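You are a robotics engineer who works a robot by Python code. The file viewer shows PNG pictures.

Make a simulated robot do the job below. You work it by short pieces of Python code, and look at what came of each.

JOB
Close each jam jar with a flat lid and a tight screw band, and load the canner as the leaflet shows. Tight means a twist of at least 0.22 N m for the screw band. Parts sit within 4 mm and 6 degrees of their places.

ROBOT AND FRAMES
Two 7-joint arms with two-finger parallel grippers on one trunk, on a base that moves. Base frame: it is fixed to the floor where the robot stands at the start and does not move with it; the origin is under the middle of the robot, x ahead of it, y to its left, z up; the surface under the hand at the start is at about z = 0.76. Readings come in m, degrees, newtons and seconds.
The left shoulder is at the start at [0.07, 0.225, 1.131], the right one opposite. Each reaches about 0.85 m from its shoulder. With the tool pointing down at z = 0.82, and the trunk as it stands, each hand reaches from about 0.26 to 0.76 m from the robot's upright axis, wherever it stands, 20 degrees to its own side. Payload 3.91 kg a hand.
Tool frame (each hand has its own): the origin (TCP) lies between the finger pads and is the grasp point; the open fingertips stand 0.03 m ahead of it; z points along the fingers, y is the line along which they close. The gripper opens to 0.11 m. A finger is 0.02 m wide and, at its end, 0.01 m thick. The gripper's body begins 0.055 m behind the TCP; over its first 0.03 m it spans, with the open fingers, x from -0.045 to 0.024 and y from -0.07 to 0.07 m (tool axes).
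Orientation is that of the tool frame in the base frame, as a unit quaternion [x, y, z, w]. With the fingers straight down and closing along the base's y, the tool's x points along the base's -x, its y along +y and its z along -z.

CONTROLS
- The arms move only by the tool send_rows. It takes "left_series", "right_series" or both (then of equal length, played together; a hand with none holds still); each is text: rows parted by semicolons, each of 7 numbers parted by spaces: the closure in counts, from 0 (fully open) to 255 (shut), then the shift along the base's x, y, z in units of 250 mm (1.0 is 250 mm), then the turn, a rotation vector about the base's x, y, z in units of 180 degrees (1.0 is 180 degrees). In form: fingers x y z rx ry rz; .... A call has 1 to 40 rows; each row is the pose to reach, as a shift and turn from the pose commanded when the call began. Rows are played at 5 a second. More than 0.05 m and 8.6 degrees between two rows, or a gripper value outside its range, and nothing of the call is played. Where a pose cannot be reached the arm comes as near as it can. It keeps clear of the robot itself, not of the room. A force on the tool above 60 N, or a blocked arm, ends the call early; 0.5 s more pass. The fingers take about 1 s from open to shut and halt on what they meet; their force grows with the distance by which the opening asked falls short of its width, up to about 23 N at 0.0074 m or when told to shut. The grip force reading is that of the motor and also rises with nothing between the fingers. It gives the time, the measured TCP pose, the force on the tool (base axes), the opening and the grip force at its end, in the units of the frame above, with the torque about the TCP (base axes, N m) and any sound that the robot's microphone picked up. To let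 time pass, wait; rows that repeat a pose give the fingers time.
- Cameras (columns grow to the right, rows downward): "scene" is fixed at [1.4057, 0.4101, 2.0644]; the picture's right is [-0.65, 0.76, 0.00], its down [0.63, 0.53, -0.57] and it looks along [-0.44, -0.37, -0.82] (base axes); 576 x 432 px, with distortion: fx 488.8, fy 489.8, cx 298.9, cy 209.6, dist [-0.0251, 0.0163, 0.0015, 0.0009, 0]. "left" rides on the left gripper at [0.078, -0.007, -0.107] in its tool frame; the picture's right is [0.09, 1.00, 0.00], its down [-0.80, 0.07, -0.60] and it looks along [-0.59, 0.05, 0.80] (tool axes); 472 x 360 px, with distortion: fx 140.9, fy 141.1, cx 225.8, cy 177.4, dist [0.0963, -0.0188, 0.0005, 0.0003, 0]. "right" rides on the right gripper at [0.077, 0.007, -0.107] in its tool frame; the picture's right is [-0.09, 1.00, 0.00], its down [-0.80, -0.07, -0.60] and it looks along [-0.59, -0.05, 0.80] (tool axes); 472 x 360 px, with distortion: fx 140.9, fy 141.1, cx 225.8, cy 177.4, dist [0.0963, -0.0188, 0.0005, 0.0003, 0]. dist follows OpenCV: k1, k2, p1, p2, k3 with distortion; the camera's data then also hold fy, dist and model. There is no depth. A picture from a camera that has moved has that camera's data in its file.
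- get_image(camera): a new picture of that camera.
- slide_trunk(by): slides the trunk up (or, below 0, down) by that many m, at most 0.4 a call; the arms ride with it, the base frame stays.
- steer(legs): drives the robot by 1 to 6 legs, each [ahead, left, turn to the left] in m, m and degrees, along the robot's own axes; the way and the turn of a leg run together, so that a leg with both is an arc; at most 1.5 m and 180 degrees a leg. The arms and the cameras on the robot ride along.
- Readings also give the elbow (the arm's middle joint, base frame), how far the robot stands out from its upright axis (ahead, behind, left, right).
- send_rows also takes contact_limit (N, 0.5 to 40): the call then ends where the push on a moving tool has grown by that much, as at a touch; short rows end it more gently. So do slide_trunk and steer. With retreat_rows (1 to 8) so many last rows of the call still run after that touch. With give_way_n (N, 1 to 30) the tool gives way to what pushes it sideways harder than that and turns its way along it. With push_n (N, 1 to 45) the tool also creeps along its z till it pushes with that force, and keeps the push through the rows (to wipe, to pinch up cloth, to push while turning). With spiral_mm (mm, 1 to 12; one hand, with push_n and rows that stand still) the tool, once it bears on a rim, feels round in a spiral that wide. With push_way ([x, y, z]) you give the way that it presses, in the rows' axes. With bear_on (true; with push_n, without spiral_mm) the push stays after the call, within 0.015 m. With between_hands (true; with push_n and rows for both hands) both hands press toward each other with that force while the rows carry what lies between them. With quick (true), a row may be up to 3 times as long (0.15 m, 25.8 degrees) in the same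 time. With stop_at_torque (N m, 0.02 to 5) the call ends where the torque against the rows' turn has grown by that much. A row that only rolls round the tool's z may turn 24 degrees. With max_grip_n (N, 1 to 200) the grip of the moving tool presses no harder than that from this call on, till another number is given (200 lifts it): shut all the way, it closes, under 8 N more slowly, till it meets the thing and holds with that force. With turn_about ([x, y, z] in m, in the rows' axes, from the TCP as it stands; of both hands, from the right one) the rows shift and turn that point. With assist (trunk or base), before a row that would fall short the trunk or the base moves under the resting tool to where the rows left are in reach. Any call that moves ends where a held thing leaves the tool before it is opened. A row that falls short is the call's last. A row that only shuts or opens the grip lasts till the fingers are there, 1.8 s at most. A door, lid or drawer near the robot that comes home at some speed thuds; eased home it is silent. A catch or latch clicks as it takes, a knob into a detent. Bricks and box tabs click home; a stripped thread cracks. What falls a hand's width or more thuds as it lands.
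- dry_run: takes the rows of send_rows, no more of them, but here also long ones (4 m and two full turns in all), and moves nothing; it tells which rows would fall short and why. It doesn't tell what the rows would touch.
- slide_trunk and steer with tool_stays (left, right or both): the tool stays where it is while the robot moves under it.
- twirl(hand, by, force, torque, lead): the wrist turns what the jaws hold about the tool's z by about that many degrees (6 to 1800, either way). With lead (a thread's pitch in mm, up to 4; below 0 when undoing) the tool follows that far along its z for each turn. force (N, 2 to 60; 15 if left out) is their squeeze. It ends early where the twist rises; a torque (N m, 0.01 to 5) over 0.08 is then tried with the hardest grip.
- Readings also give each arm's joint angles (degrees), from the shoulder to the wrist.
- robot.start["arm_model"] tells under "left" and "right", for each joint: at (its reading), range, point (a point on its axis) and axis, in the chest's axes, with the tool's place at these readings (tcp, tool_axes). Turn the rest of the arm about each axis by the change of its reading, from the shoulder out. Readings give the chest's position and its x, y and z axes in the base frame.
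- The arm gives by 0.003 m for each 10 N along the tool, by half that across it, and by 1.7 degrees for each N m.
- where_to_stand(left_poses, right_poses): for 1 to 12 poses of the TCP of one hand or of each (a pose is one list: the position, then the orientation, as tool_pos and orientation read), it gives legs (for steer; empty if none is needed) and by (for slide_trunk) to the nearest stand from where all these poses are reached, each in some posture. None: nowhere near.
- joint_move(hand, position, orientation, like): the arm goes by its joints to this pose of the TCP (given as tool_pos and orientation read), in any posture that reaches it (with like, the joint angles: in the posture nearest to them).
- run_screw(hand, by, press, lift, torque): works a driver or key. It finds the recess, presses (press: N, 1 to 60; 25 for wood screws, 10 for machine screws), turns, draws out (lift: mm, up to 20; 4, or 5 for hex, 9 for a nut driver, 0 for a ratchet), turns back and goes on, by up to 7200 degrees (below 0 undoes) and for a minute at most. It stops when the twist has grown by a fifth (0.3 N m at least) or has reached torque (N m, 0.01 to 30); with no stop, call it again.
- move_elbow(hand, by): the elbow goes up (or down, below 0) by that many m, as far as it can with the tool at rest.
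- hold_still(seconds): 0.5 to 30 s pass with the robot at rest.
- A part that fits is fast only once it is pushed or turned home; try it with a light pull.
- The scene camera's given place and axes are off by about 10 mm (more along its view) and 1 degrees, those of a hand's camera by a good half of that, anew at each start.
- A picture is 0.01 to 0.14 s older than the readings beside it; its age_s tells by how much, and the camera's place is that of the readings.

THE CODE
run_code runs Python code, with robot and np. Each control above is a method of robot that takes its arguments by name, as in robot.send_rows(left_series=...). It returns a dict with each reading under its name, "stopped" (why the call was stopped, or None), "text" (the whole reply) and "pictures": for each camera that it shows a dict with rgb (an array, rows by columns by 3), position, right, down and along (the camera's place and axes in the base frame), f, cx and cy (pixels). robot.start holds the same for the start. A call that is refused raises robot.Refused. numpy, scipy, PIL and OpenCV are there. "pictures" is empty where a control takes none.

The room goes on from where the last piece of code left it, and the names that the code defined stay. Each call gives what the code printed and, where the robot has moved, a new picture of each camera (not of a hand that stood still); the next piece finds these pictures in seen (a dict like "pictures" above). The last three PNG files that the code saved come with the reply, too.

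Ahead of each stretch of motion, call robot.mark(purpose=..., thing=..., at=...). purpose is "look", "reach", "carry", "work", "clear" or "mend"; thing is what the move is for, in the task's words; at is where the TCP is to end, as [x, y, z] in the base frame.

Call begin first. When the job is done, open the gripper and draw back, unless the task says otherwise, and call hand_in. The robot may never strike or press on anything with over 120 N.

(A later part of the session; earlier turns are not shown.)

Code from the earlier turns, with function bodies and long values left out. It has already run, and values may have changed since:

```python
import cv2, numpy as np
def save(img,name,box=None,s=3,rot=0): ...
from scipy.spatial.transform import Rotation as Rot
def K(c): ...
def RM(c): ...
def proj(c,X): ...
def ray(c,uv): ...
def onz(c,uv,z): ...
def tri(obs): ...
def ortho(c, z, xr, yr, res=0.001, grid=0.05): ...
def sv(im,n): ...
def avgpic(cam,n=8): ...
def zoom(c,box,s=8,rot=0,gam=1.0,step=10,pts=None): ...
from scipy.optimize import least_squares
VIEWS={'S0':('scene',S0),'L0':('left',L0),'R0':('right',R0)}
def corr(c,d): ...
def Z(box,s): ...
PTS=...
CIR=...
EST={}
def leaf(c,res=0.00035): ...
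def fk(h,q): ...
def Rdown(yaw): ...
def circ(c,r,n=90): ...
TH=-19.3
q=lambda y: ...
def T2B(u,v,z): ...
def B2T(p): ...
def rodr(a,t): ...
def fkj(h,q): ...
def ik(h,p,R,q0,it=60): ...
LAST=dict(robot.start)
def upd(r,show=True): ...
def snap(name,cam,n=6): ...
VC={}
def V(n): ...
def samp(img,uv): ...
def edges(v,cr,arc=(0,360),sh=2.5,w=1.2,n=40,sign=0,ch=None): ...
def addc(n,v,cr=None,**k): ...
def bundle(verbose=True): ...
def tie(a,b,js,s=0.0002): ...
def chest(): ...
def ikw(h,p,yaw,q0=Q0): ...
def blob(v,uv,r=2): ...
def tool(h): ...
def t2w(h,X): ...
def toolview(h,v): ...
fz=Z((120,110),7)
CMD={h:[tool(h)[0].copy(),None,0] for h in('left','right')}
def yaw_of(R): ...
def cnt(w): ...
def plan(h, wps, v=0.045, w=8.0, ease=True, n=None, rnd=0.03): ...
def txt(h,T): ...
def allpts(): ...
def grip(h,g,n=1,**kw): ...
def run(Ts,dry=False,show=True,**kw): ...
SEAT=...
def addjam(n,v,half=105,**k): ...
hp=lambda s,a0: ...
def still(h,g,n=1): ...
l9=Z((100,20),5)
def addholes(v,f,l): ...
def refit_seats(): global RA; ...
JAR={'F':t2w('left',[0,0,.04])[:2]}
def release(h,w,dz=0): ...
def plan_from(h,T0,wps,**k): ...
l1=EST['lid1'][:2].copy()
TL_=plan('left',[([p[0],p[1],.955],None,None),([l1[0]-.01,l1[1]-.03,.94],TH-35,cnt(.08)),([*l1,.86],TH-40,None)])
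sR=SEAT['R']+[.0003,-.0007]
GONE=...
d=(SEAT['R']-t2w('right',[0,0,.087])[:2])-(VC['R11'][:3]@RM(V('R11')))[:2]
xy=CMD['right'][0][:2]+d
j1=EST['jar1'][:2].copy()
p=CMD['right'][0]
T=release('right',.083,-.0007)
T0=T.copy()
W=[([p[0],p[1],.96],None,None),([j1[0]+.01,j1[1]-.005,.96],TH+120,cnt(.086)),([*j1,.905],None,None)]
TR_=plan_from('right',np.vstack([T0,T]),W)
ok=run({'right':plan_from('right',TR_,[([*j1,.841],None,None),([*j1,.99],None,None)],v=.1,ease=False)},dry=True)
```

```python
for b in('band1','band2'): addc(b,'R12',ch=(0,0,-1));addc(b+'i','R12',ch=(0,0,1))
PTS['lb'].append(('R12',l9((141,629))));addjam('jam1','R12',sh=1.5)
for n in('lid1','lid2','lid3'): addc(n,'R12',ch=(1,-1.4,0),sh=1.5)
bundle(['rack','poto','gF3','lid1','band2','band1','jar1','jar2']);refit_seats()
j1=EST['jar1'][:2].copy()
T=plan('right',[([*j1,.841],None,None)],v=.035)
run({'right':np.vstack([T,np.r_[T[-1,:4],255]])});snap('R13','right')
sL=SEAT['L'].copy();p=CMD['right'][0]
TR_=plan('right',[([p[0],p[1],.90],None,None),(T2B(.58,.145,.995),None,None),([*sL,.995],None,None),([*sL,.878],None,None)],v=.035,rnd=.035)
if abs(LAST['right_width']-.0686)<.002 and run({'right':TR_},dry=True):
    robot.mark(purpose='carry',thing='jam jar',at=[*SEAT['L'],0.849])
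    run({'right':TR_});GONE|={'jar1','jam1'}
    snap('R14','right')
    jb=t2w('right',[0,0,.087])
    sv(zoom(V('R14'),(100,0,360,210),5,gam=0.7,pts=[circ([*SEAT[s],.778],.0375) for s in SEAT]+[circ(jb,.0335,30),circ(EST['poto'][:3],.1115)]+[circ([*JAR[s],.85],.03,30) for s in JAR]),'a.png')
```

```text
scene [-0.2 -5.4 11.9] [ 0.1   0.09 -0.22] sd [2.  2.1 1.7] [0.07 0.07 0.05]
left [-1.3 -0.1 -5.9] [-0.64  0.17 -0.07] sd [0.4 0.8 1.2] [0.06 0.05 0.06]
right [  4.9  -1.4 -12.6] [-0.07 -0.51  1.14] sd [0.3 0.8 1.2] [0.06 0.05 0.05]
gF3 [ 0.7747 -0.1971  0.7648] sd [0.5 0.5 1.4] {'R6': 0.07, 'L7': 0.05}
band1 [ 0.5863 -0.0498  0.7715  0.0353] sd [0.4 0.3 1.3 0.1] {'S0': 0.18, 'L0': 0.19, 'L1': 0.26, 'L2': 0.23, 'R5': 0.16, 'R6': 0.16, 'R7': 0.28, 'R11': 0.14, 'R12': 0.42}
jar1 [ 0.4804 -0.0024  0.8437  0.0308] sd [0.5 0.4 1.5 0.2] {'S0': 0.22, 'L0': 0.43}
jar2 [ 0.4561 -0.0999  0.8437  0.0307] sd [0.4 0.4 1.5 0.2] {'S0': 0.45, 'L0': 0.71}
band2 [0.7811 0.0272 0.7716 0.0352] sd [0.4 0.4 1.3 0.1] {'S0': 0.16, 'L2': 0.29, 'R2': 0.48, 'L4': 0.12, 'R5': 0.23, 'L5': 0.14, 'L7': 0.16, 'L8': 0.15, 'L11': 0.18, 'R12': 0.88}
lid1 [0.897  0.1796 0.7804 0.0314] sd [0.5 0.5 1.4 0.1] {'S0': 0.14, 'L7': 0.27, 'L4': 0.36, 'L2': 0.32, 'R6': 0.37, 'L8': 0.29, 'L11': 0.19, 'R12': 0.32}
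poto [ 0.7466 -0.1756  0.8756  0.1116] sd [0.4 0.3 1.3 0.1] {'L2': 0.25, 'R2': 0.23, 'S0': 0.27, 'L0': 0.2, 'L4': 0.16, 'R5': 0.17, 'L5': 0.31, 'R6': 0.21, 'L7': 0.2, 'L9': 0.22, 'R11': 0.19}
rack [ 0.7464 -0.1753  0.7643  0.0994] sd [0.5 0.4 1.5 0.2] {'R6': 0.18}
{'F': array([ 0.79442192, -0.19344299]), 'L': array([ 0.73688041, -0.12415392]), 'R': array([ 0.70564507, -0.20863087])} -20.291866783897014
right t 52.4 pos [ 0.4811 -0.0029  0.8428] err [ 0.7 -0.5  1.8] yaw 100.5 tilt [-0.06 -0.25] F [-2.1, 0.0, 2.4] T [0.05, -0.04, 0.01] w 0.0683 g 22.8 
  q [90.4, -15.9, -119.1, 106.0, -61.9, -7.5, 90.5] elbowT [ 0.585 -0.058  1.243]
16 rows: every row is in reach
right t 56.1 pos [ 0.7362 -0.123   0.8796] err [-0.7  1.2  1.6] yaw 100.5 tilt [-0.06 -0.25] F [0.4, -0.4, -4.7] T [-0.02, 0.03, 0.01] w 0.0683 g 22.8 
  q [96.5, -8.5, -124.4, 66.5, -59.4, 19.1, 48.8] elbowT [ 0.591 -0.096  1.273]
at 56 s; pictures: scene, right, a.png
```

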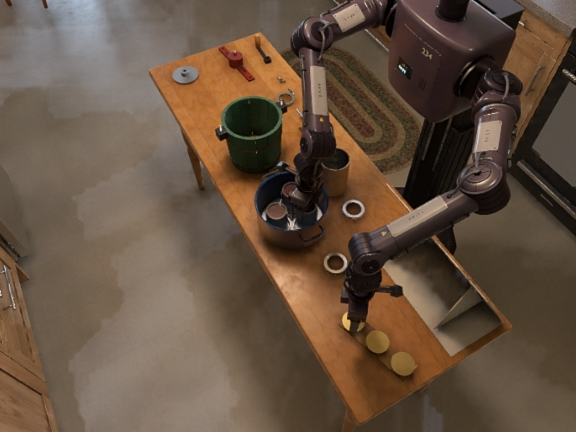

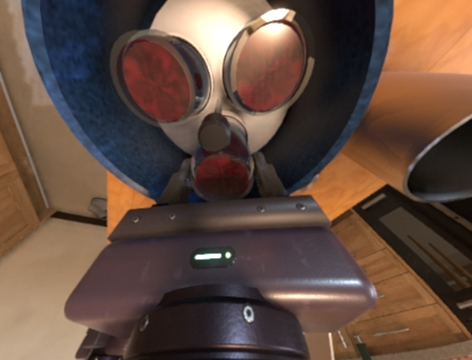

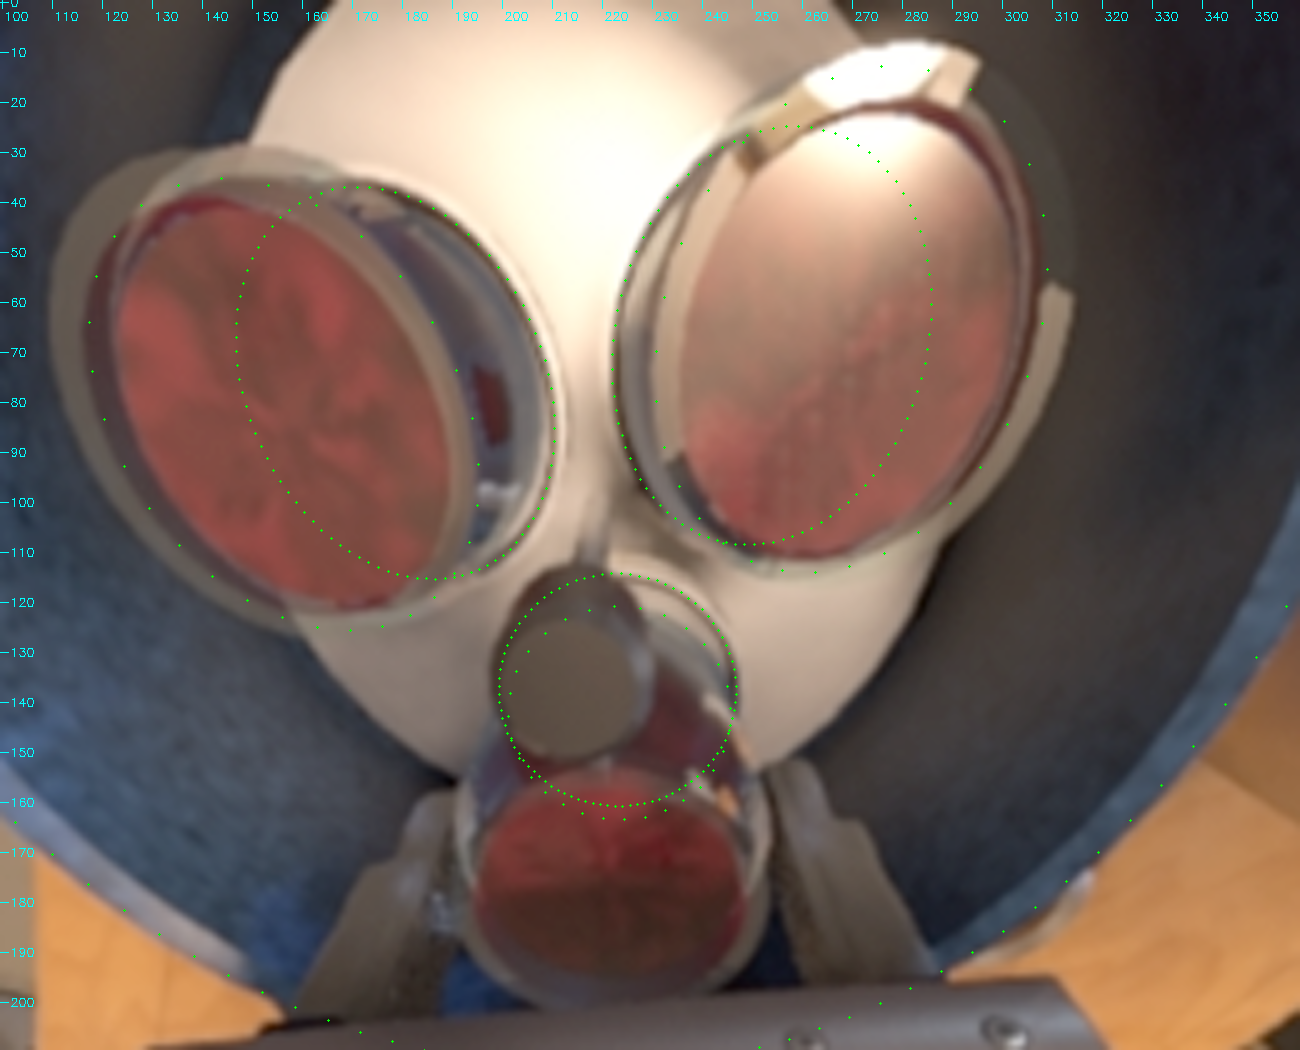

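```python
d=(SEAT['L']-t2w('right',[0,0,.087])[:2]);print(d)
xy=CMD['right'][0][:2]+d*.7
r=run({'right':plan('right',[([*xy,.869],None,None),([*xy,.843],None,None)],v=.004,ease=False,rnd=.002)},contact_limit=5)
snap('R15','right')
r14=Z((100,0),5);s12=Z((245,160),10)
CIR['rimF']=([*JAR['F'],.855,.031],[('R14',r14((49,310),(75,215),(150,155),(230,144),(310,165),(390,245),(445,345),(472,460),(455,555),(300,636),(200,580),(120,490),(70,400))),('S12',s12((322,428),(317,597),(216,513),(421,513)))])
CIR['rimR']=([*JAR['R'],.855,.031],[('R14',r14((650,370),(668,250),(730,125),(805,75),(910,40),(981,61),(1050,150),(1075,295),(1052,375),(1005,470),(945,538),(810,577),(667,463))),('S12',s12((470,214),(367,297),(572,297)))])
CIR['knob2']=([.7464,-.1753,.9,.009],[('R14',r14((497,680),(560,760),(655,680),(520,742),(625,738)))]);tie('knob2','rack',(0,1),.0007);tie('knob2','knob',(3,),.0005)
tie('rimF','rimR',(2,3))
bundle(['rimF','rimR','knob2','knob','rack'])
print(JAR,SEAT)
sv(zoom(V('R15'),(70,0,370,210),5,gam=0.7,pts=[circ(EST[n][:3],EST[n][3]) for n in('rimF','rimR','knob2','poto')]+[circ([*t2w('right',[0,0,0])[:2],EST['rimF'][2]],EST['rimF'][3])]),'a.png')
```

```text
[ 0.00076924 -0.00077532]
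right t 58.4 pos [ 0.7395 -0.1245  0.8492] err [2.1 0.2 6.2] yaw 100.4 tilt [-0.22 -0.26] F [-1.2, 0.2, -3.3] T [0.04, 0.06, -0.01] w 0.0683 g 23.0 
  q [91.1, -9.2, -123.5, 61.7, -60.3, 16.1, 45.3] elbowT [ 0.592 -0.092  1.245]
  >> stopped in row 9 (right hand): the force on the tool changed by as much as was asked; the commanded pose now lies on the row's line, as far along as the tool got ["stopped in row 9 (right hand): the force on the tool changed by as much as was asked; the commanded pose now lies on the row's line, as far along as the tool got"]
scene [-0.5 -5.6 11.8] [ 0.1   0.09 -0.22] sd [1.9 2.  1.7] [0.07 0.07 0.05]
left [-1.4 -0.1 -5.9] [-0.64  0.16 -0.07] sd [0.4 0.8 1.1] [0.06 0.05 0.06]
right [  4.8  -1.4 -12.6] [-0.07 -0.51  1.14] sd [0.3 0.8 1.1] [0.06 0.05 0.05]
knob [ 0.5273 -0.7193  0.897   0.01  ] sd [0.7 0.5 1.5 0.1] {'R4': 0.19, 'R3': 0.34}
rack [ 0.7462 -0.1755  0.7644  0.0993] sd [0.4 0.4 1.4 0.2] {'R6': 0.2}
rimF [ 0.7966 -0.1943  0.8525  0.0313] sd [0.5 0.5 1.6 0.2] {'R14': 1.0, 'S12': 0.59}
rimR [ 0.7049 -0.2097  0.8525  0.0316] sd [0.6 0.5 1.6 0.2] {'R14': 1.04, 'S12': 0.33}
knob2 [ 0.7451 -0.1755  0.9052  0.0103] sd [0.5 0.7 2.5 0.3] {'R14': 0.7}
{'F': array([ 0.79450777, -0.19296551]), 'R': array([ 0.70522216, -0.20998105])} {'F': array([ 0.79442192, -0.19344299]), 'L': array([ 0.73688041, -0.12415392]), 'R': array([ 0.70564507, -0.20863087])}
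at 58 s; pictures: scene, right, a.png
```

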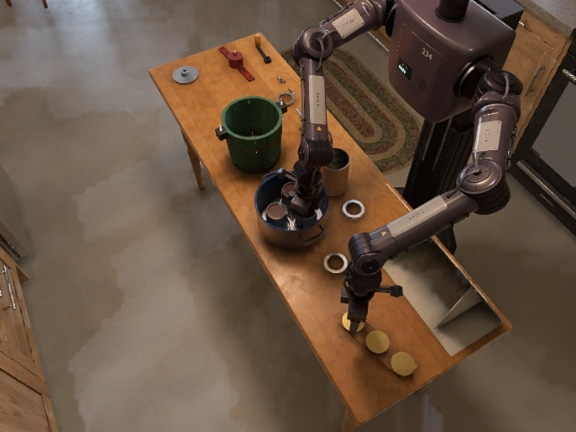

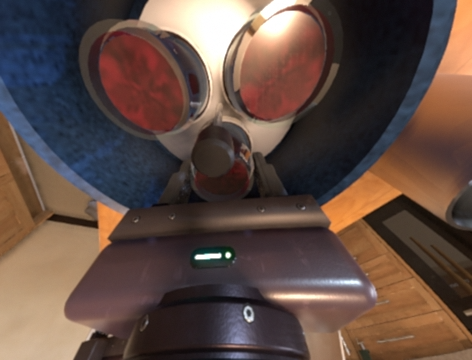

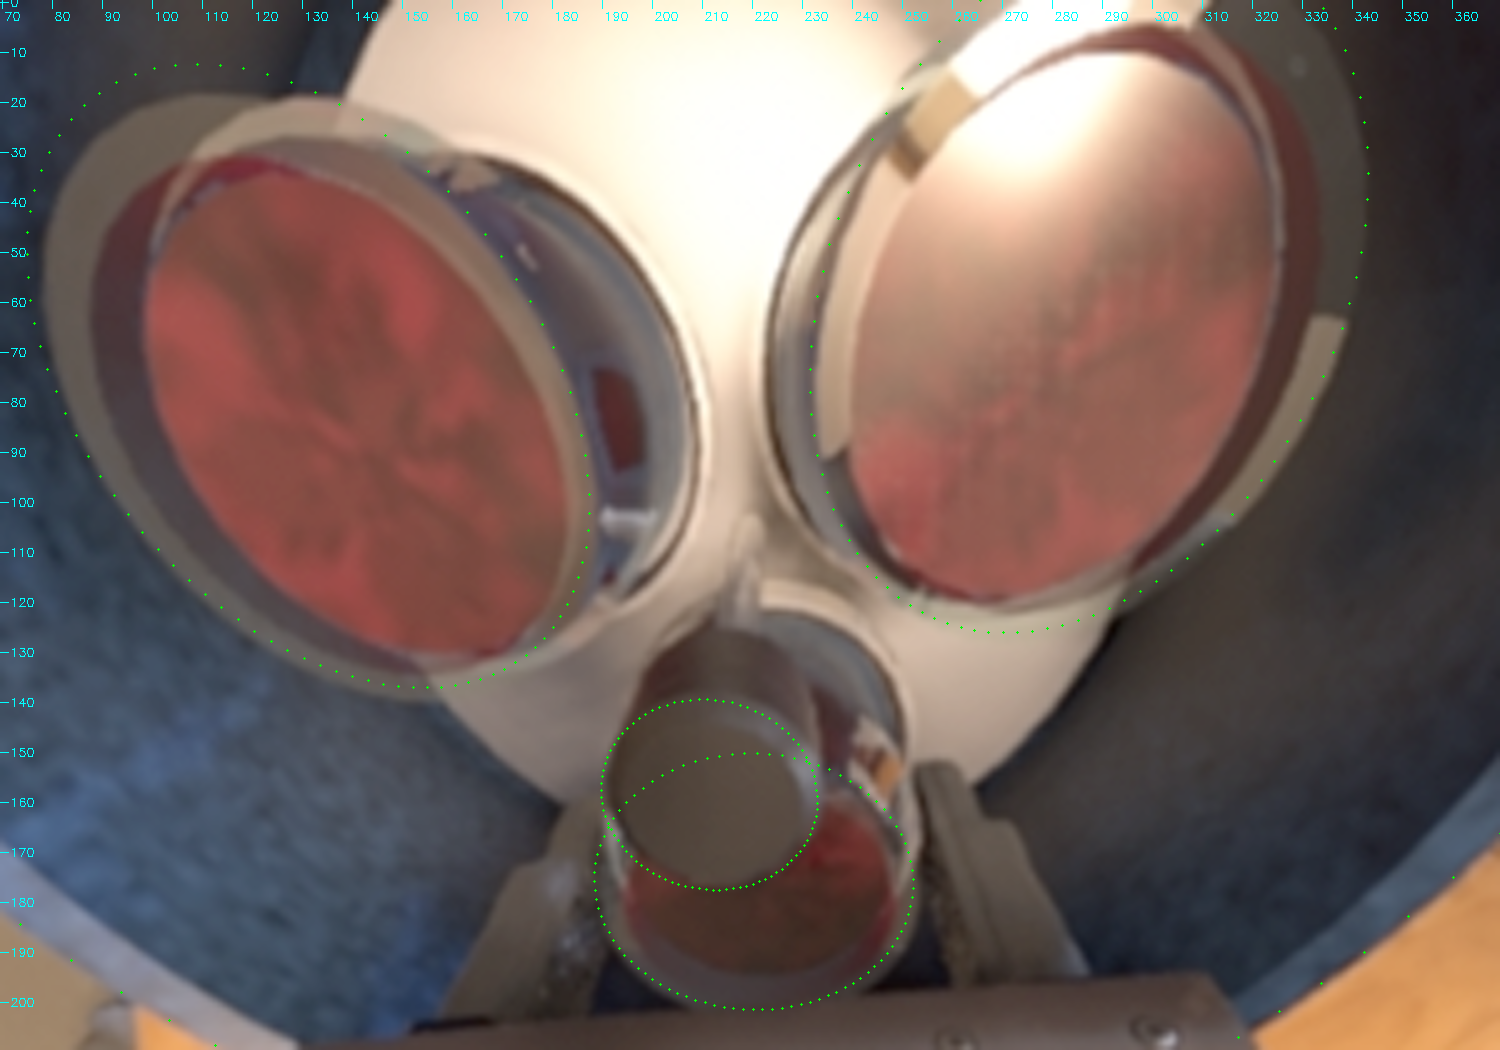

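```python
r15=Z((70,0),5)
CIR['rimF'][1].append(('R15',r15((43,290),(65,190),(130,115),(240,93),(350,108),(440,165),(520,270),(575,400),(594,510),(570,620),(435,703),(300,660),(180,570),(90,440))))
CIR['rimR'][1].append(('R15',r15((815,370),(835,235),(895,110),(950,62),(1347,322),(1300,440),(1235,525),(1110,620),(985,631),(822,460))))
addc('poto','R15',arc=(20,55),ch=(1,0,-1),sh=2,w=2)
addc('poto','R14',arc=(140,200),ch=(1,0,-1),sh=2,w=2)
bundle(['rimF','rimR','knob2','rack','lid1','band3']);print(VC['R15'])
c=V('TL');d=ray(c,fz((345,266),(290,352),(232,360),(170,440),(58,570)));print(c['position']+d*((.0095-c['position'][0])/d[:,0])[:,None])
JAR['L']=t2w('right',[0,0,.0])[:2]
b3=EST['band3'][:2].copy();p=CMD['right'][0];l1=EST['lid1'][:2].copy()
T=release('right',.083,-.0005);T[0,0]-=.001;T0=T.copy();T0[0,4]=255
TR_=plan_from('right',np.vstack([T0,T]),[([p[0]-.001,p[1],.97],None,None),(T2B(.55,-.02,.97),TH+100,None),(T2B(.51,-.30,.94),TH+55,cnt(.088)),([*b3,.90],TH+45,None),([*b3,.86],None,None)],rnd=.05)
off=tool('left')[0]-CMD['left'][0];print(off)
TL_=plan('left',[([*(l1-off[:2]*.7),.84],None,cnt(.078)),([*(l1-off[:2]*.7),.803],None,None)],v=.02)
TL_=np.vstack([still('left',CMD['left'][2],len(TR_)-len(TL_)),TL_])
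if run({'right':TR_,'left':TL_},dry=True):
    robot.mark(purpose='reach',thing='flat lid',at=[*l1,0.802])
    run({'right':TR_,'left':TL_});snap('R16','right');snap('L16','left');snap('S16','scene')
    sv(zoom(V('L16'),(140,90,320,210),7,gam=0.7,pts=allpts()+[circ(t2w('left',[0,0,.022]),.001)]),'a.png')
    sv(zoom(V('R16'),(100,20,360,210),5,gam=0.8,pts=allpts()),'b.png')
    sv(zoom(V('S16'),(245,160,340,250),10,gam=0.7,pts=[circ(EST[n][:3],EST[n][3],30) for n in('rimF','rimR')]+[circ([*JAR['L'],EST['rimF'][2]],.031,30)]),'c.png')
```

```text
scene [-0.2 -6.3 11.7] [ 0.09  0.09 -0.22] sd [1.9 2.  1.7] [0.07 0.07 0.05]
left [-1.6 -0.  -6.4] [-0.64  0.17 -0.07] sd [0.4 0.8 1.1] [0.06 0.05 0.06]
right [  4.8  -1.5 -13. ] [-0.08 -0.52  1.13] sd [0.3 0.8 1.1] [0.06 0.04 0.05]
band3 [ 0.3392 -0.5594  0.772   0.0353] sd [0.5 0.5 1.3 0.1] {'S0': 0.43, 'R0': 0.08, 'R1': 0.19, 'R2': 0.36, 'R3': 0.18}
lid1 [0.8966 0.1794 0.7808 0.0314] sd [0.5 0.4 1.3 0.1] {'S0': 0.14, 'L7': 0.27, 'L4': 0.36, 'L2': 0.31, 'R6': 0.37, 'L8': 0.29, 'L11': 0.19, 'R12': 0.32}
rack [ 0.7459 -0.1755  0.7649  0.0993] sd [0.4 0.4 1.4 0.2] {'R6': 0.2}
rimF [ 0.7961 -0.1942  0.8528  0.0312] sd [0.4 0.4 1.4 0.2] {'R14': 1.01, 'S12': 0.52, 'R15': 1.51}
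rimR [ 0.705  -0.2095  0.853   0.0315] sd [0.4 0.4 1.4 0.2] {'R14': 1.06, 'S12': 0.41, 'R15': 0.98}
knob2 [ 0.7449 -0.1755  0.905   0.0102] sd [0.4 0.7 2.3 0.3] {'R14': 0.72}
[-0.00042728 -0.00066099 -0.00019497  0.00100283 -0.00091896 -0.00021348]
[[ 0.0095     -0.06417255  0.03012103]
 [ 0.0095     -0.06334013  0.00422216]
 [ 0.0095     -0.06934942  0.00112388]
 [ 0.0095     -0.06908237 -0.01677398]
 [ 0.0095     -0.06955921 -0.03860107]]
[ 0.00107997  0.00035167 -0.0017    ]
22 rows: every row is in reach
right t 64.4 pos [ 0.3373 -0.5578  0.8604] err [-1.9  1.6  0.4] yaw 25.9 tilt [-0.17 -0.27] F [-0.3, -0.3, 0.2] T [-0.01, 0.0, -0.05] w 0.0885 g 0.0 
  q [81.0, 103.6, -108.2, 112.8, -64.1, -8.5, 51.9] elbowT [ 0.247 -0.453  1.252]
left t 64.4 pos [0.8961 0.1783 0.8025] err [ 0.2 -0.8 -0.5] yaw -59.0 tilt [-0.21 -0.14] F [-0.5, -0.2, 0.0] T [-0.01, -0.01, 0.0] w 0.0793 g 0.1 
  q [84.6, 40.4, -123.8, 56.3, -55.4, 16.1, 72.3] elbowT [0.534 0.474 1.214]
at 64 s; pictures: scene, right, left, a.png, b.png, c.png
```

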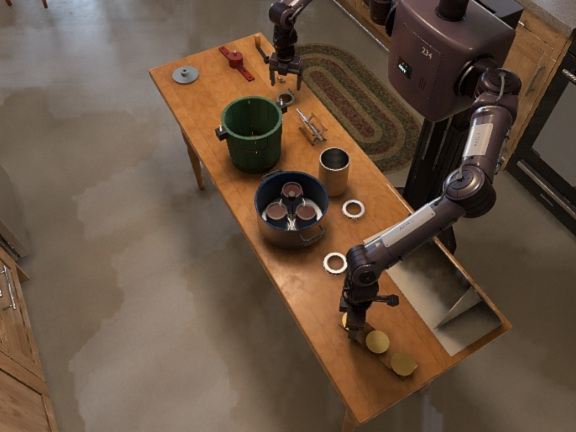

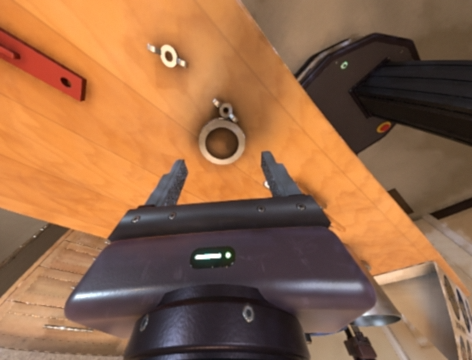

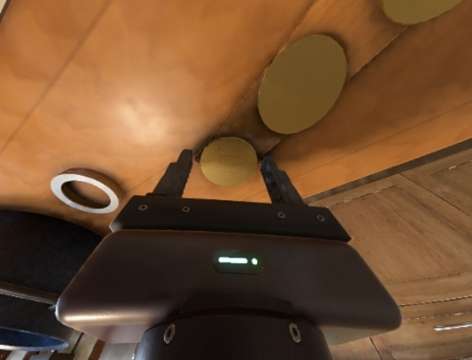

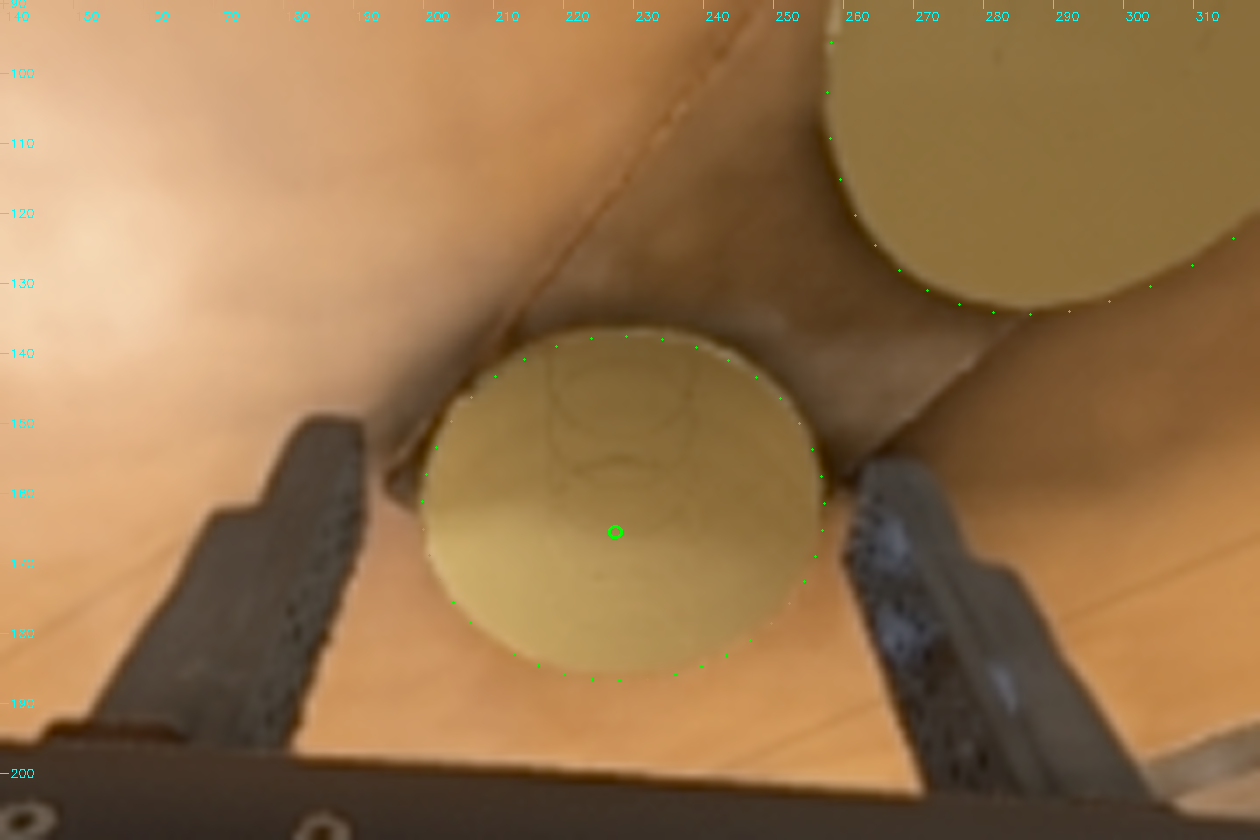

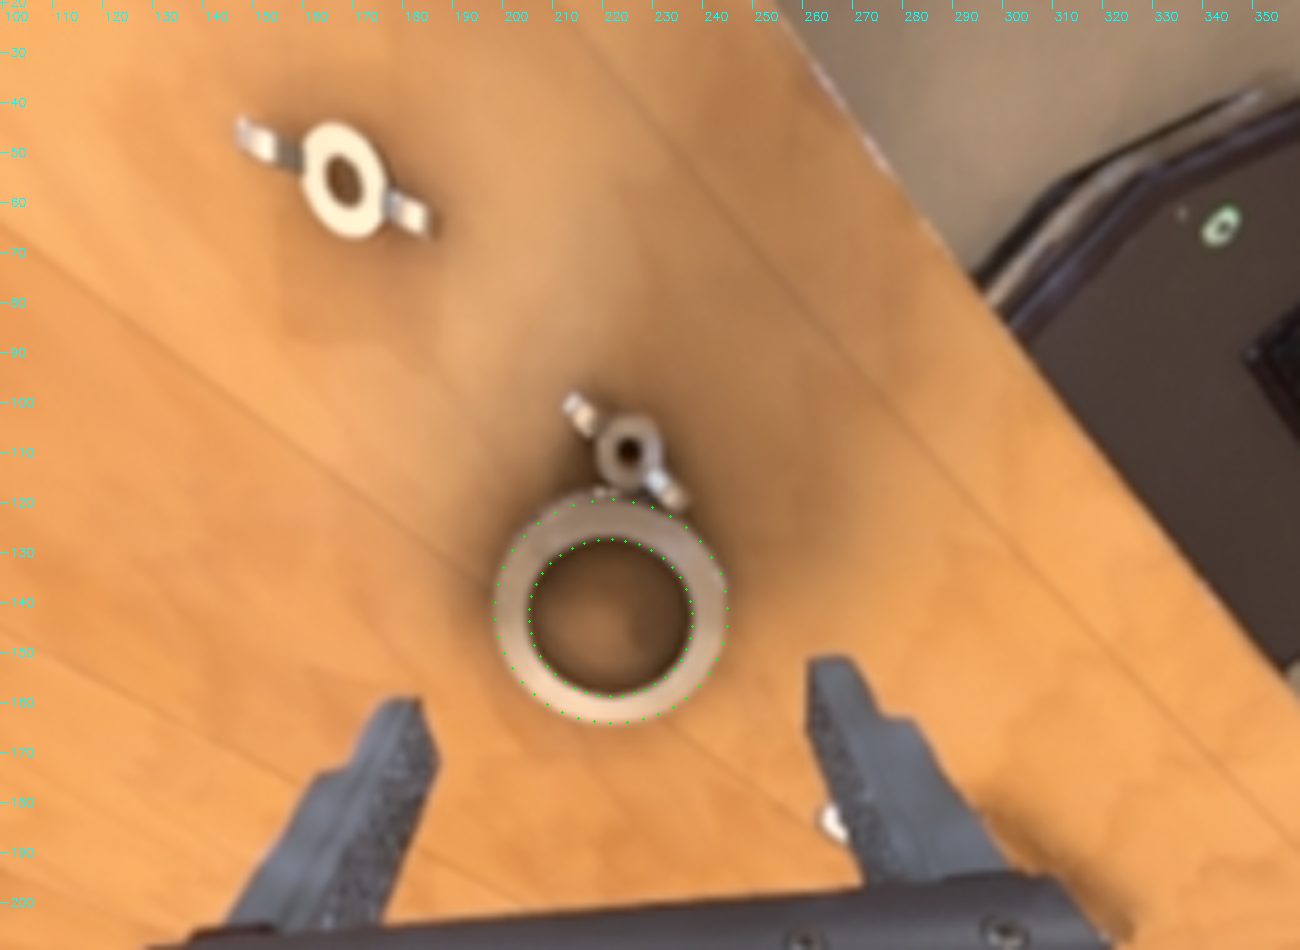

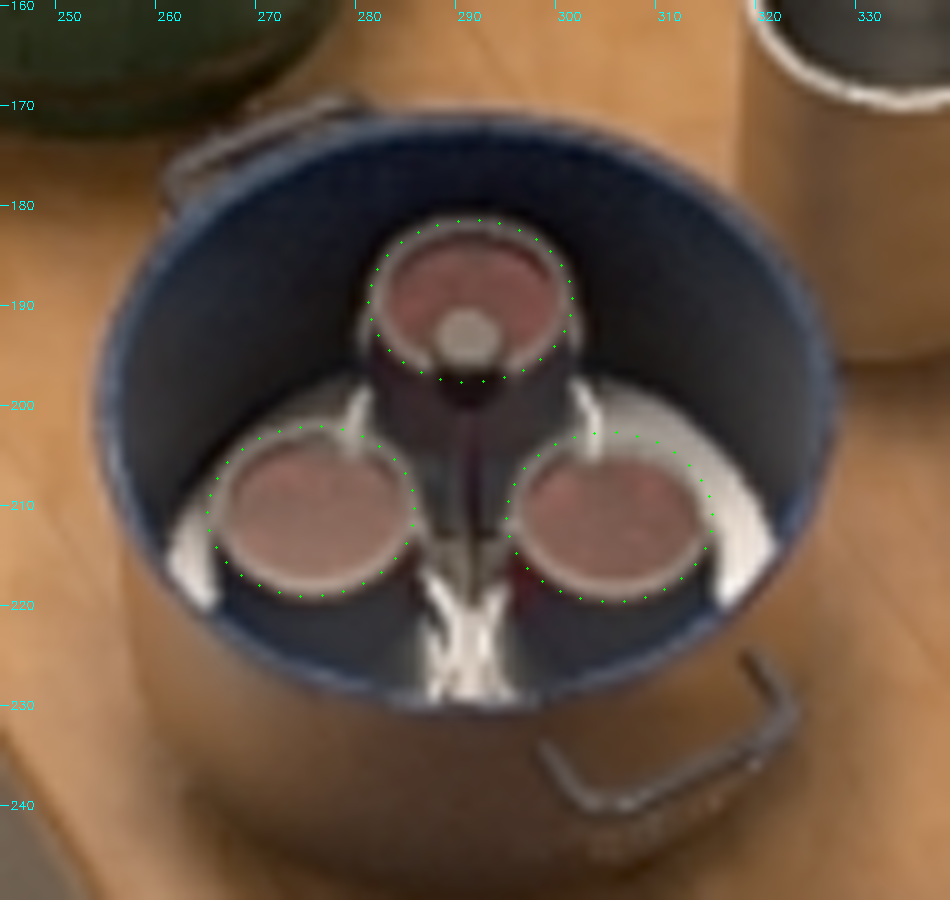

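```python
MNT={'left':np.array([.078,-.007,-.107]),'right':np.array([.077,.007,-.107])}
MR={'left':RM(VIEWS['TL'][1]),'right':RM(VIEWS['TR'][1])}
def camtool(v):
    h,c=VIEWS[v];R=Rot.from_matrix(RM(c).T@MR[h]);return c['position']-R.apply(MNT[h]),R
RD={'L0':[0.5023, 0.096, 1.1301],'R0':[0.3618, -0.2566, 1.1077],'L2':[0.7422, -0.0848, 1.2521],'R2':[0.4941, -0.3729, 1.2285],'L3':[0.7433, -0.0849, 1.2511],'R3':[0.5285, -0.7157, 1.0494],'R4':[0.5295,-0.7193,0.8891],'L4':[0.8774,0.0546,1.0513],'R5':[0.746,-0.1745,1.0251],'R6':[0.7476,-0.1746,0.8925],'R7':[0.4566,-0.0993,0.9299],'L7':[0.8798,0,0.9321],'R8':[0.4556,-0.1007,0.841],'L8':[0.8806,-0.0006,0.8412],'L9':[0.7959,-0.1943,0.8767],'L10':[0.7949,-0.1932,0.8475],'L11':[0.8986,0.1795,0.8584],'R11':[0.707,-0.2096,0.8754],'R12':[0.4802,-0.002,0.9053],'R13':[0.4811,-0.0029,0.8428],'R14':[0.7362,-0.123,0.8796],'R15':[0.7395,-0.1245,0.8492],'R16':[0.3373,-0.5578,0.8604],'L16':[0.8961,0.1783,0.8025]}
for s in 'LR':
    ds=[]
    for v in RD:
        if v[0]==s:
            p,R=camtool(v);d=np.array(RD[v])-p;ds.append(R.inv().apply(d));print(v,np.round(p,4),np.round(d*1000,1),np.round(ds[-1]*1000,1),round(yaw_of(R),2),np.round(np.degrees(R.as_matrix()[:2,2]),2))
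    print(np.mean(ds,0),np.std(ds,0))
a=robot.get_image(camera='left');print(a.keys(),a['pictures']['left']['position'],VIEWS['L16'][1]['position'],seen['left']['position'])
```

```text
L0 [0.5009 0.0975 1.13  ] [ 1.4 -1.5  0.1] [-1.4 -1.5 -0.1] -0.11 [-0.18 -0.19]
L2 [ 0.741  -0.084   1.2517] [ 1.2 -0.8  0.4] [-1.4 -0.3 -0.4] -19.25 [-0.11 -0.07]
L3 [ 0.7423 -0.0864  1.2509] [1.  1.5 0.2] [-0.4  1.8 -0.2] -19.23 [-0.11  0.02]
L4 [0.8769 0.0526 1.0511] [0.5 2.  0.2] [ 0.2  2.1 -0.2] -19.36 [-0.21 -0.09]
L7 [ 0.8791 -0.0014  0.9309] [0.7 1.4 1.2] [-0.2  1.5 -1.2] -19.26 [-0.46 -0.13]
L8 [ 0.8787 -0.0017  0.8412] [1.9 1.1 0. ] [-1.4  1.7 -0. ] -19.25 [-0.6  -0.17]
L9 [ 0.7944 -0.1957  0.8762] [1.5 1.4 0.5] [-0.9  1.8 -0.5] -19.39 [-0.36 -0.29]
L10 [ 0.7935 -0.1922  0.8475] [ 1.4 -1.  -0. ] [-1.7 -0.5  0. ] -19.38 [-0.33 -0.11]
L11 [0.8962 0.1785 0.8579] [2.4 1.  0.5] [-0.4  2.6 -0.5] -59.13 [-0.3  -0.08]
L16 [0.8941 0.1792 0.8009] [ 2.  -0.9  1.6] [-1.8  1.3 -1.6] -59.03 [-0.35 -0.07]
[-0.00092987  0.00104066 -0.00046749] [0.00065736 0.00126459 0.00049952]
R0 [ 0.3614 -0.256   1.107 ] [ 0.4 -0.6  0.7] [-0.4 -0.6 -0.7] -0.1 [-0.14  0.13]
R2 [ 0.4924 -0.3725  1.2279] [ 1.7 -0.4  0.6] [-1.7  0.2 -0.6] -19.19 [0.01 0.11]
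R3 [ 0.5271 -0.7134  1.0499] [ 1.4 -2.3 -0.5] [-0.9 -2.5  0.5] 10.55 [-0.14  0.22]
R4 [ 0.5269 -0.7194  0.8871] [2.6 0.1 2. ] [-2.5 -0.4 -2. ] 10.9 [-0.16  0.21]
R5 [ 0.7478 -0.1757  1.026 ] [-1.8  1.2 -0.9] [1.5 1.6 0.9] 15.15 [-0.28  0.02]
R6 [ 0.7463 -0.1748  0.8911] [1.3 0.2 1.4] [-1.3 -0.1 -1.4] 15.25 [-0.31 -0.01]
R7 [ 0.4549 -0.1005  0.9296] [1.7 1.2 0.3] [-2.  -0.2 -0.3] 40.55 [-0.07 -0.18]
R8 [ 0.4555 -0.1017  0.8409] [0.1 1.  0.1] [-0.9 -0.2 -0.1] 95.78 [-0.12 -0.2 ]
R11 [ 0.7069 -0.211   0.8758] [ 0.1  1.4 -0.4] [-1.   1.   0.4] 41.03 [-0.43  0.05]
R12 [ 0.481  -0.0018  0.9053] [-0.8 -0.2 -0. ] [0.  0.8 0. ] 100.44 [-0.13 -0.39]
R13 [ 0.4812 -0.003   0.8422] [-0.1  0.1  0.6] [-0.1  0.1 -0.6] 100.29 [-0.19 -0.38]
R14 [ 0.737  -0.1247  0.8787] [-0.8  1.7  0.9] [-1.8  0.5 -0.9] 100.32 [-0.24 -0.31]
R15 [ 0.7377 -0.1239  0.848 ] [ 1.8 -0.6  1.2] [ 1.  -1.7 -1.2] 100.26 [-0.32 -0.25]
R16 [ 0.3369 -0.5577  0.8599] [ 0.4 -0.1  0.5] [-0.3 -0.3 -0.5] 25.86 [-0.3  -0.25]
[-0.00076162 -0.00012985 -0.00046161] [0.0010842  0.00101148 0.00076367]
dict_keys(['stopped', 'text', 'taken', 'pictures']) [0.8486 0.2426 0.9081] [0.8486 0.2426 0.9081] [0.8486 0.2426 0.9081]
at 64 s; pictures: none, as the robot has not moved
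```

```python
MNT={'left':np.array([.0777,-.0072,-.1067]),'right':np.array([.0774,.007,-.1067])}
VIEWS['TL'][1]['position']=MNT['left'].copy();VIEWS['TR'][1]['position']=MNT['right'].copy()
for b in('band3',): addc(b,'R16',arc=(-130,160),ch=(0,0,-1));addc(b+'i','R16',ch=(0,0,1))
PTS['wn1'].append(('R16',l9((343,181))));PTS['wn2'].append(('R16',l9((629,451))))
addc('band2','L16',ch=(0,0,-1));addc('band2i','L16',ch=(0,0,1))
for n in('lid1','lid2','lid3'): addc(n,'L16',ch=(1,-1.5,0),sh=2.5)
bundle(['rimF','rimR','knob2','rack','lid1','lid2','lid3','band1','band2','band3','fa','fb','fc','fd']);print(VC['TL'],VC['TR'])
def intool(v,z0,r,ch,arc=(0,360),fixr=True,sh=3):
    h=VIEWS[v][0];t='TL' if h=='left' else 'TR';c=dict(VIEWS[t][1]);c['rgb']=VIEWS[v][1]['rgb'];VIEWS['tmp']=(h,c);VC['tmp']=VC[t]
    x=np.array([0,0,z0,r]);c=V('tmp')
    for it in range(2):
        uv=edges('tmp',x,arc=arc,ch=ch,sh=sh if it==0 else .5,w=1.5,n=60)
        f=lambda x:np.r_[(np.linalg.norm(onz(c,uv,x[2])[:,:2]-x[:2],axis=1)-x[3])*1000,(x[3]-r)*(1e5 if fixr else 1),(x[2]-z0)*(1 if fixr else 1e5)]
        s=least_squares(f,x,loss='soft_l1',f_scale=.3,x_scale=.001);x=s.x
    print('in tool',v,np.round(x*1000,1),'rms',np.round(np.sqrt(np.mean(s.fun**2)),2),len(uv));return x
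x=intool('L16',.022,.0314,(1,-1.5,0))
def vtool(v):
    h=VIEWS[v][0];a=V(v);b=V('TL' if h=='left' else 'TR');R=Rot.from_matrix(RM(a).T@RM(b));return a['position']-R.apply(b['position']),R
print(vtool('L16')[0],CMD['left'],vtool('R16')[0],CMD['right'])
```

```text
scene [ 0.1 -6.  12.2] [ 0.1   0.09 -0.23] sd [1.8 2.  1.6] [0.07 0.07 0.05]
left [-1.7 -0.5 -6.3] [-0.62  0.17 -0.08] sd [0.4 0.8 1.1] [0.06 0.05 0.05]
right [  5.3  -1.8 -12.6] [-0.06 -0.52  1.1 ] sd [0.3 0.8 1.1] [0.05 0.04 0.05]
fa [ 0.0094 -0.0559  0.0305] sd [0.3 0.4 1. ] {'TR': 0.19, 'TL': 0.21}
fb [-0.0093 -0.0558  0.0305] sd [0.3 0.4 1. ] {'TR': 0.19, 'TL': 0.1}
fc [0.0093 0.0559 0.0304] sd [0.3 0.4 1. ] {'TR': 0.18, 'TL': 0.04}
fd [-0.0092  0.0559  0.0305] sd [0.3 0.4 1. ] {'TR': 0.16, 'TL': 0.07}
band1 [ 0.5855 -0.0499  0.7714  0.0353] sd [0.3 0.3 1.3 0.1] {'S0': 0.17, 'L0': 0.19, 'L1': 0.26, 'L2': 0.23, 'R5': 0.16, 'R6': 0.17, 'R7': 0.28, 'R11': 0.14, 'R12': 0.42}
band3 [ 0.339  -0.5593  0.7715  0.0354] sd [0.4 0.4 1.3 0.1] {'S0': 0.41, 'R0': 0.09, 'R1': 0.19, 'R2': 0.35, 'R3': 0.17, 'R16': 0.22}
band2 [0.7802 0.027  0.7715 0.0352] sd [0.3 0.3 1.3 0.1] {'S0': 0.16, 'L2': 0.29, 'R2': 0.47, 'L4': 0.12, 'R5': 0.23, 'L5': 0.14, 'L7': 0.16, 'L8': 0.15, 'L11': 0.19, 'R12': 0.86, 'L16': 0.12}
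lid1 [0.8961 0.1796 0.7801 0.0314] sd [0.4 0.4 1.3 0.1] {'S0': 0.13, 'L7': 0.28, 'L4': 0.36, 'L2': 0.31, 'R6': 0.37, 'L8': 0.29, 'L11': 0.2, 'R12': 0.31, 'L16': 0.24}
lid2 [0.9014 0.2642 0.7803 0.0313] sd [0.4 0.4 1.3 0.1] {'S0': 0.14, 'L7': 0.27, 'L4': 0.26, 'L2': 0.18, 'R6': 0.42, 'L11': 0.25, 'R12': 0.37, 'L16': 0.33}
lid3 [0.9065 0.3492 0.7799 0.0315] sd [0.5 0.5 1.3 0.1] {'S0': 0.21, 'L7': 0.34, 'L4': 0.21, 'L2': 0.14, 'R6': 0.37, 'L11': 0.25, 'R12': 0.34, 'L16': 0.25}
rack [ 0.7454 -0.1753  0.7646  0.0992] sd [0.4 0.3 1.4 0.2] {'R6': 0.2}
rimF [ 0.7957 -0.194   0.8523  0.0311] sd [0.4 0.4 1.4 0.2] {'R14': 1.04, 'S12': 0.53, 'R15': 1.71}
rimR [ 0.7045 -0.2094  0.8525  0.0315] sd [0.4 0.4 1.4 0.2] {'R14': 1.07, 'S12': 0.42, 'R15': 1.18}
knob2 [ 0.7444 -0.1754  0.9045  0.0102] sd [0.4 0.7 2.3 0.3] {'R14': 0.71}
[-0.0004909  -0.00014919 -0.00032283  0.00032841 -0.0007191  -0.00029145] [-0.00024113  0.00047348  0.00040974 -0.00087148 -0.00030925 -0.00039008]
in tool L16 [ 0.3  1.1 21.1 31.4] rms 0.3 59
[0.89529934 0.17920192 0.80168657] [array([0.89588334, 0.17911835, 0.803     ]), np.float64(-59.3), np.float64(74.18181818181817)] [ 0.33663107 -0.5572816   0.86015386] [array([ 0.33923194, -0.55942498,  0.86      ]), np.float64(25.7), np.float64(51.000000000000014)]
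at 64 s; pictures: none, as the robot has not moved
```

```python
grip('left',255);GONE|={'lid1'}
p=CMD['left'][0];t=EST['rimF'][:2].copy()
TL_=plan('left',[([p[0],p[1],.85],None,None),(T2B(.80,.33,.955),TH-20,None),([*t,.955],TH,None),([*t,.89],None,None)],rnd=.04)
if LAST['left_width']>.055 and run({'left':TL_},dry=True):
    robot.mark(purpose='carry',thing='flat lid',at=[*t,0.875])
    run({'left':TL_});snap('L17','left')
    sv(zoom(V('L17'),(70,0,370,210),5,gam=0.7,pts=[circ(EST[n][:3],EST[n][3]) for n in('rimF','rimR','knob2','poto')]+[circ([*JAR['L'],EST['rimF'][2]],.0312),circ(t2w('left',[0,0,.021]),.0314,30)]),'a.png')
```

```text
left t 65.7 pos [0.8961 0.1784 0.8024] err [ 0.2 -0.7 -0.6] yaw -59.1 tilt [-0.1   0.06] F [0.6, -0.4, 2.0] T [0.01, 0.0, 0.05] w 0.0618 g 23.1 
  q [84.5, 40.5, -123.7, 56.3, -55.4, 15.9, 72.3] elbowT [0.534 0.475 1.213]
  >> None ['left_mean force: [0.05, 0.0, 0.6]', 'right_mean force: [-0.03, 0.05, 0.06]']
14 rows: every row is in reach
left t 69.5 pos [ 0.7972 -0.1935  0.8893] err [ 1.5  0.5 -0.7] yaw -19.0 tilt [ 0.09 -0.13] F [0.1, -0.3, 0.6] T [-0.02, -0.01, -0.01] w 0.0618 g 23.0 
  q [90.2, -3.6, -116.9, 47.6, -69.2, 17.8, 144.7] elbowT [0.595 0.259 1.243]
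at 70 s; pictures: scene, left, a.png
```

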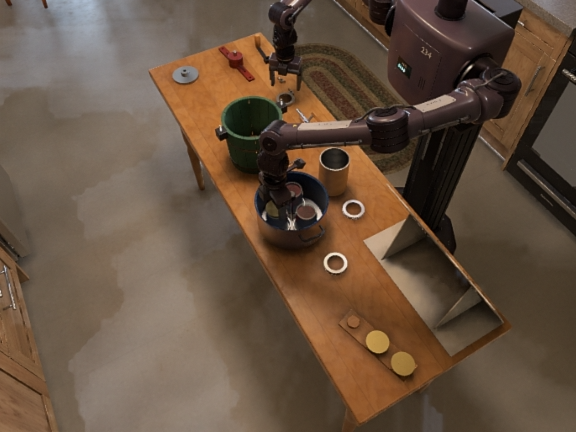

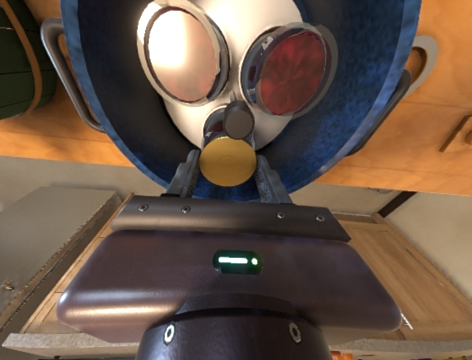

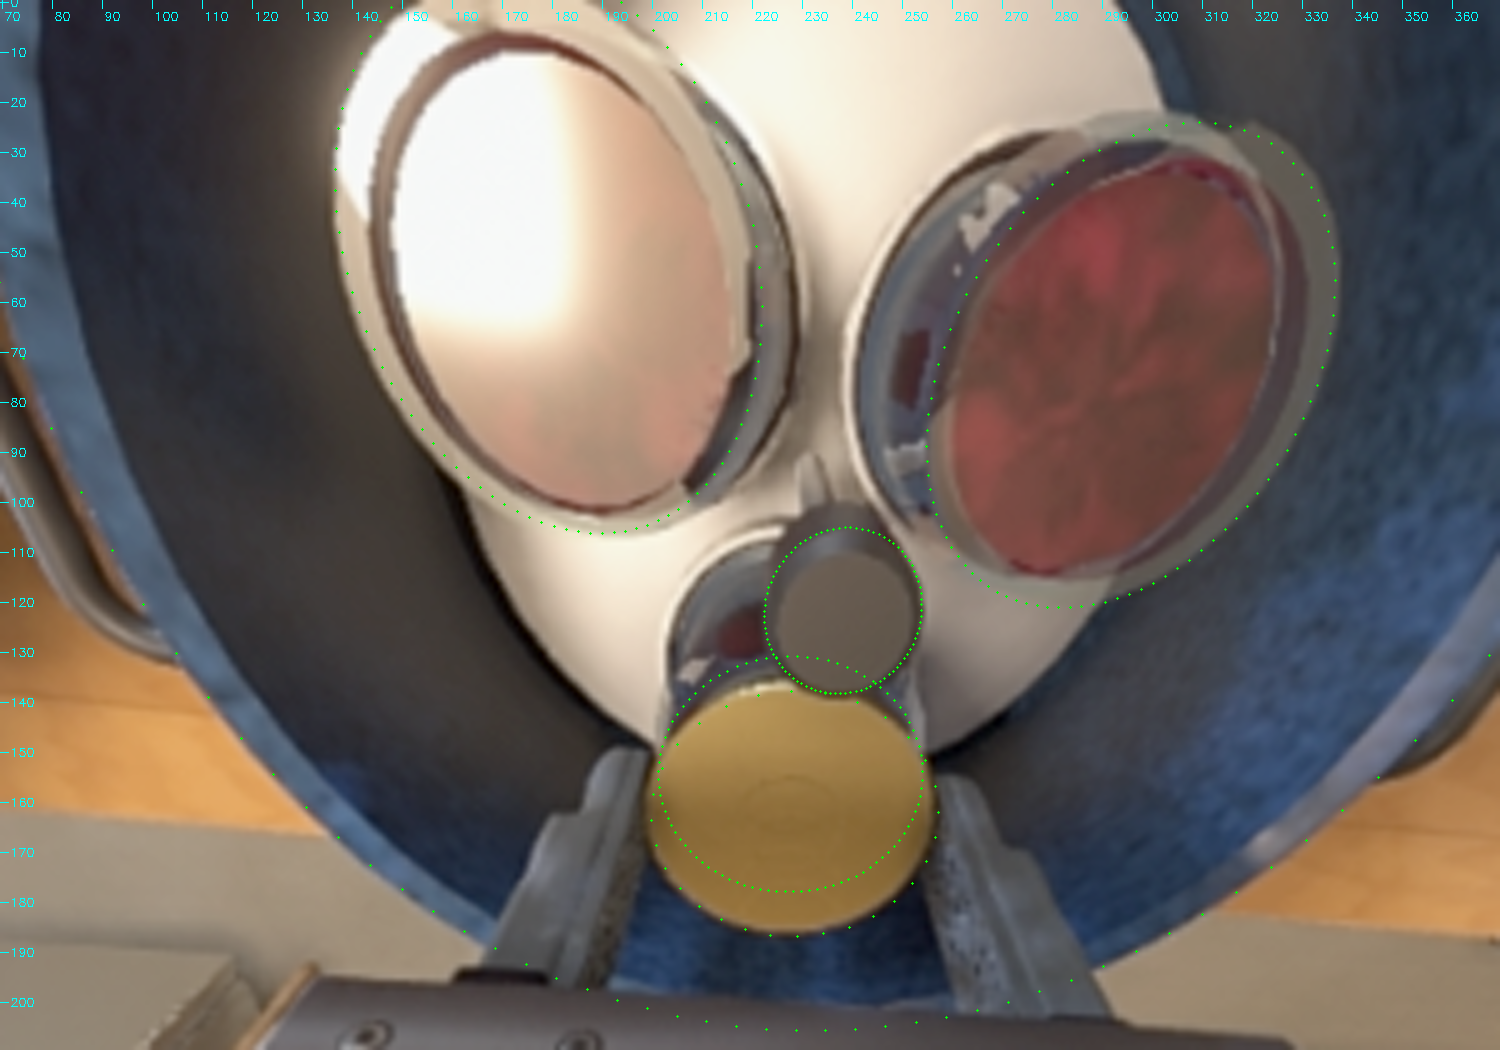

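```python
CIR['rimR'][1].append(('L17',r15((334,170),(350,75),(385,15),(350,305),(395,405),(465,485),(600,538),(690,503),(752,355),(749,258),(730,175),(690,90))))
CIR['rimL']=([*JAR['L'],.852,.031],[('L17',r15((1343,270),(1320,180),(1255,122),(1170,111),(1085,135),(1325,385),(1260,495),(1170,577),(1065,607),(985,590),(935,510),(930,420),(955,310))),('S16',s12((608,601),(509,520),(545,582),(675,582)))])
tie('rimF','rimL',(2,3))
addc('poto','L17',arc=(35,130),ch=(1,0,-1),sh=1,w=1.5)
uv=CIR['poto'][1][-1][1];addc('poto','L17',arc=(200,300),ch=(1,0,-1),sh=1,w=1.5);CIR['poto'][1][-1]=('L17',np.vstack([uv,CIR['poto'][1][-1][1]]))
bundle(['rimF','rimR','rimL','poto'])
x=intool('L17',.021,.0314,(-1,0,1),arc=(40,340))
pv,Rv=vtool('L17');lc_=pv+Rv.apply(x[:3]);d=EST['rimF'][:2]-lc_[:2];print(pv,lc_,d)
xy=CMD['left'][0][:2]+d
r=run({'left':plan('left',[([*xy,.886],None,None),([*xy,.869],None,None)],v=.0025,ease=False,rnd=.002)},contact_limit=3)
snap('L18','left');x=intool('L18',.021,.0314,(-1,0,1),arc=(50,330))
sv(zoom(V('L18'),(150,80,310,210),8,gam=0.7,pts=[circ(EST[n][:3],EST[n][3],30) for n in('rimF','rimR','rimL')]),'a.png')
```

```text
scene [ 0.2 -6.1 11.7] [ 0.1   0.09 -0.24] sd [1.8 2.  1.6] [0.07 0.07 0.05]
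left [-1.5 -0.6 -6.5] [-0.62  0.16 -0.1 ] sd [0.3 0.8 1.1] [0.06 0.05 0.05]
right [  5.4  -1.8 -12.8] [-0.06 -0.52  1.09] sd [0.3 0.8 1.1] [0.05 0.04 0.04]
poto [ 0.7458 -0.1755  0.8759  0.1116] sd [0.3 0.3 1.3 0.1] {'L2': 0.24, 'R2': 0.23, 'S0': 0.28, 'L0': 0.2, 'L4': 0.16, 'R5': 0.17, 'L5': 0.3, 'R6': 0.23, 'L7': 0.2, 'L9': 0.21, 'R11': 0.19, 'R15': 0.17, 'R14': 0.31, 'L17': 0.42}
rimF [ 0.7954 -0.1942  0.8529  0.0311] sd [0.4 0.3 1.3 0.1] {'R14': 1.03, 'S12': 0.57, 'R15': 1.67}
rimR [ 0.7044 -0.2097  0.8529  0.0314] sd [0.3 0.3 1.3 0.1] {'R14': 1.13, 'S12': 0.33, 'R15': 1.17, 'L17': 0.36}
rimL [ 0.7383 -0.1235  0.853   0.0316] sd [0.4 0.3 1.3 0.1] {'L17': 0.87, 'S16': 0.2}
in tool L17 [ 0.1  0.1 20.8 31.4] rms 0.16 60
[ 0.79529133 -0.19370332  0.88904642] [ 0.79526319 -0.19369818  0.86819952] [ 0.00017927 -0.0004964 ]
left t 70.6 pos [ 0.7954 -0.1945  0.8869] err [-0.5  0.  17.9] yaw -19.0 tilt [ 0.09 -0.13] F [0.1, -1.0, 0.3] T [-0.03, 0.01, 0.0] w 0.0618 g 23.0 
  q [89.8, -3.8, -117.0, 47.2, -69.1, 17.7, 144.5] elbowT [0.594 0.259 1.239]
  >> stopped in row 3 (left hand): the force on the tool changed by as much as was asked; the commanded pose now lies on the row's line, as far along as the tool got ["stopped in row 3 (left hand): the force on the tool changed by as much as was asked; the commanded pose now lies on the row's line, as far along as the tool got"]
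in tool L18 [-0.2  0.1 21.  31.4] rms 0.17 60
at 71 s; pictures: scene, a.png
```

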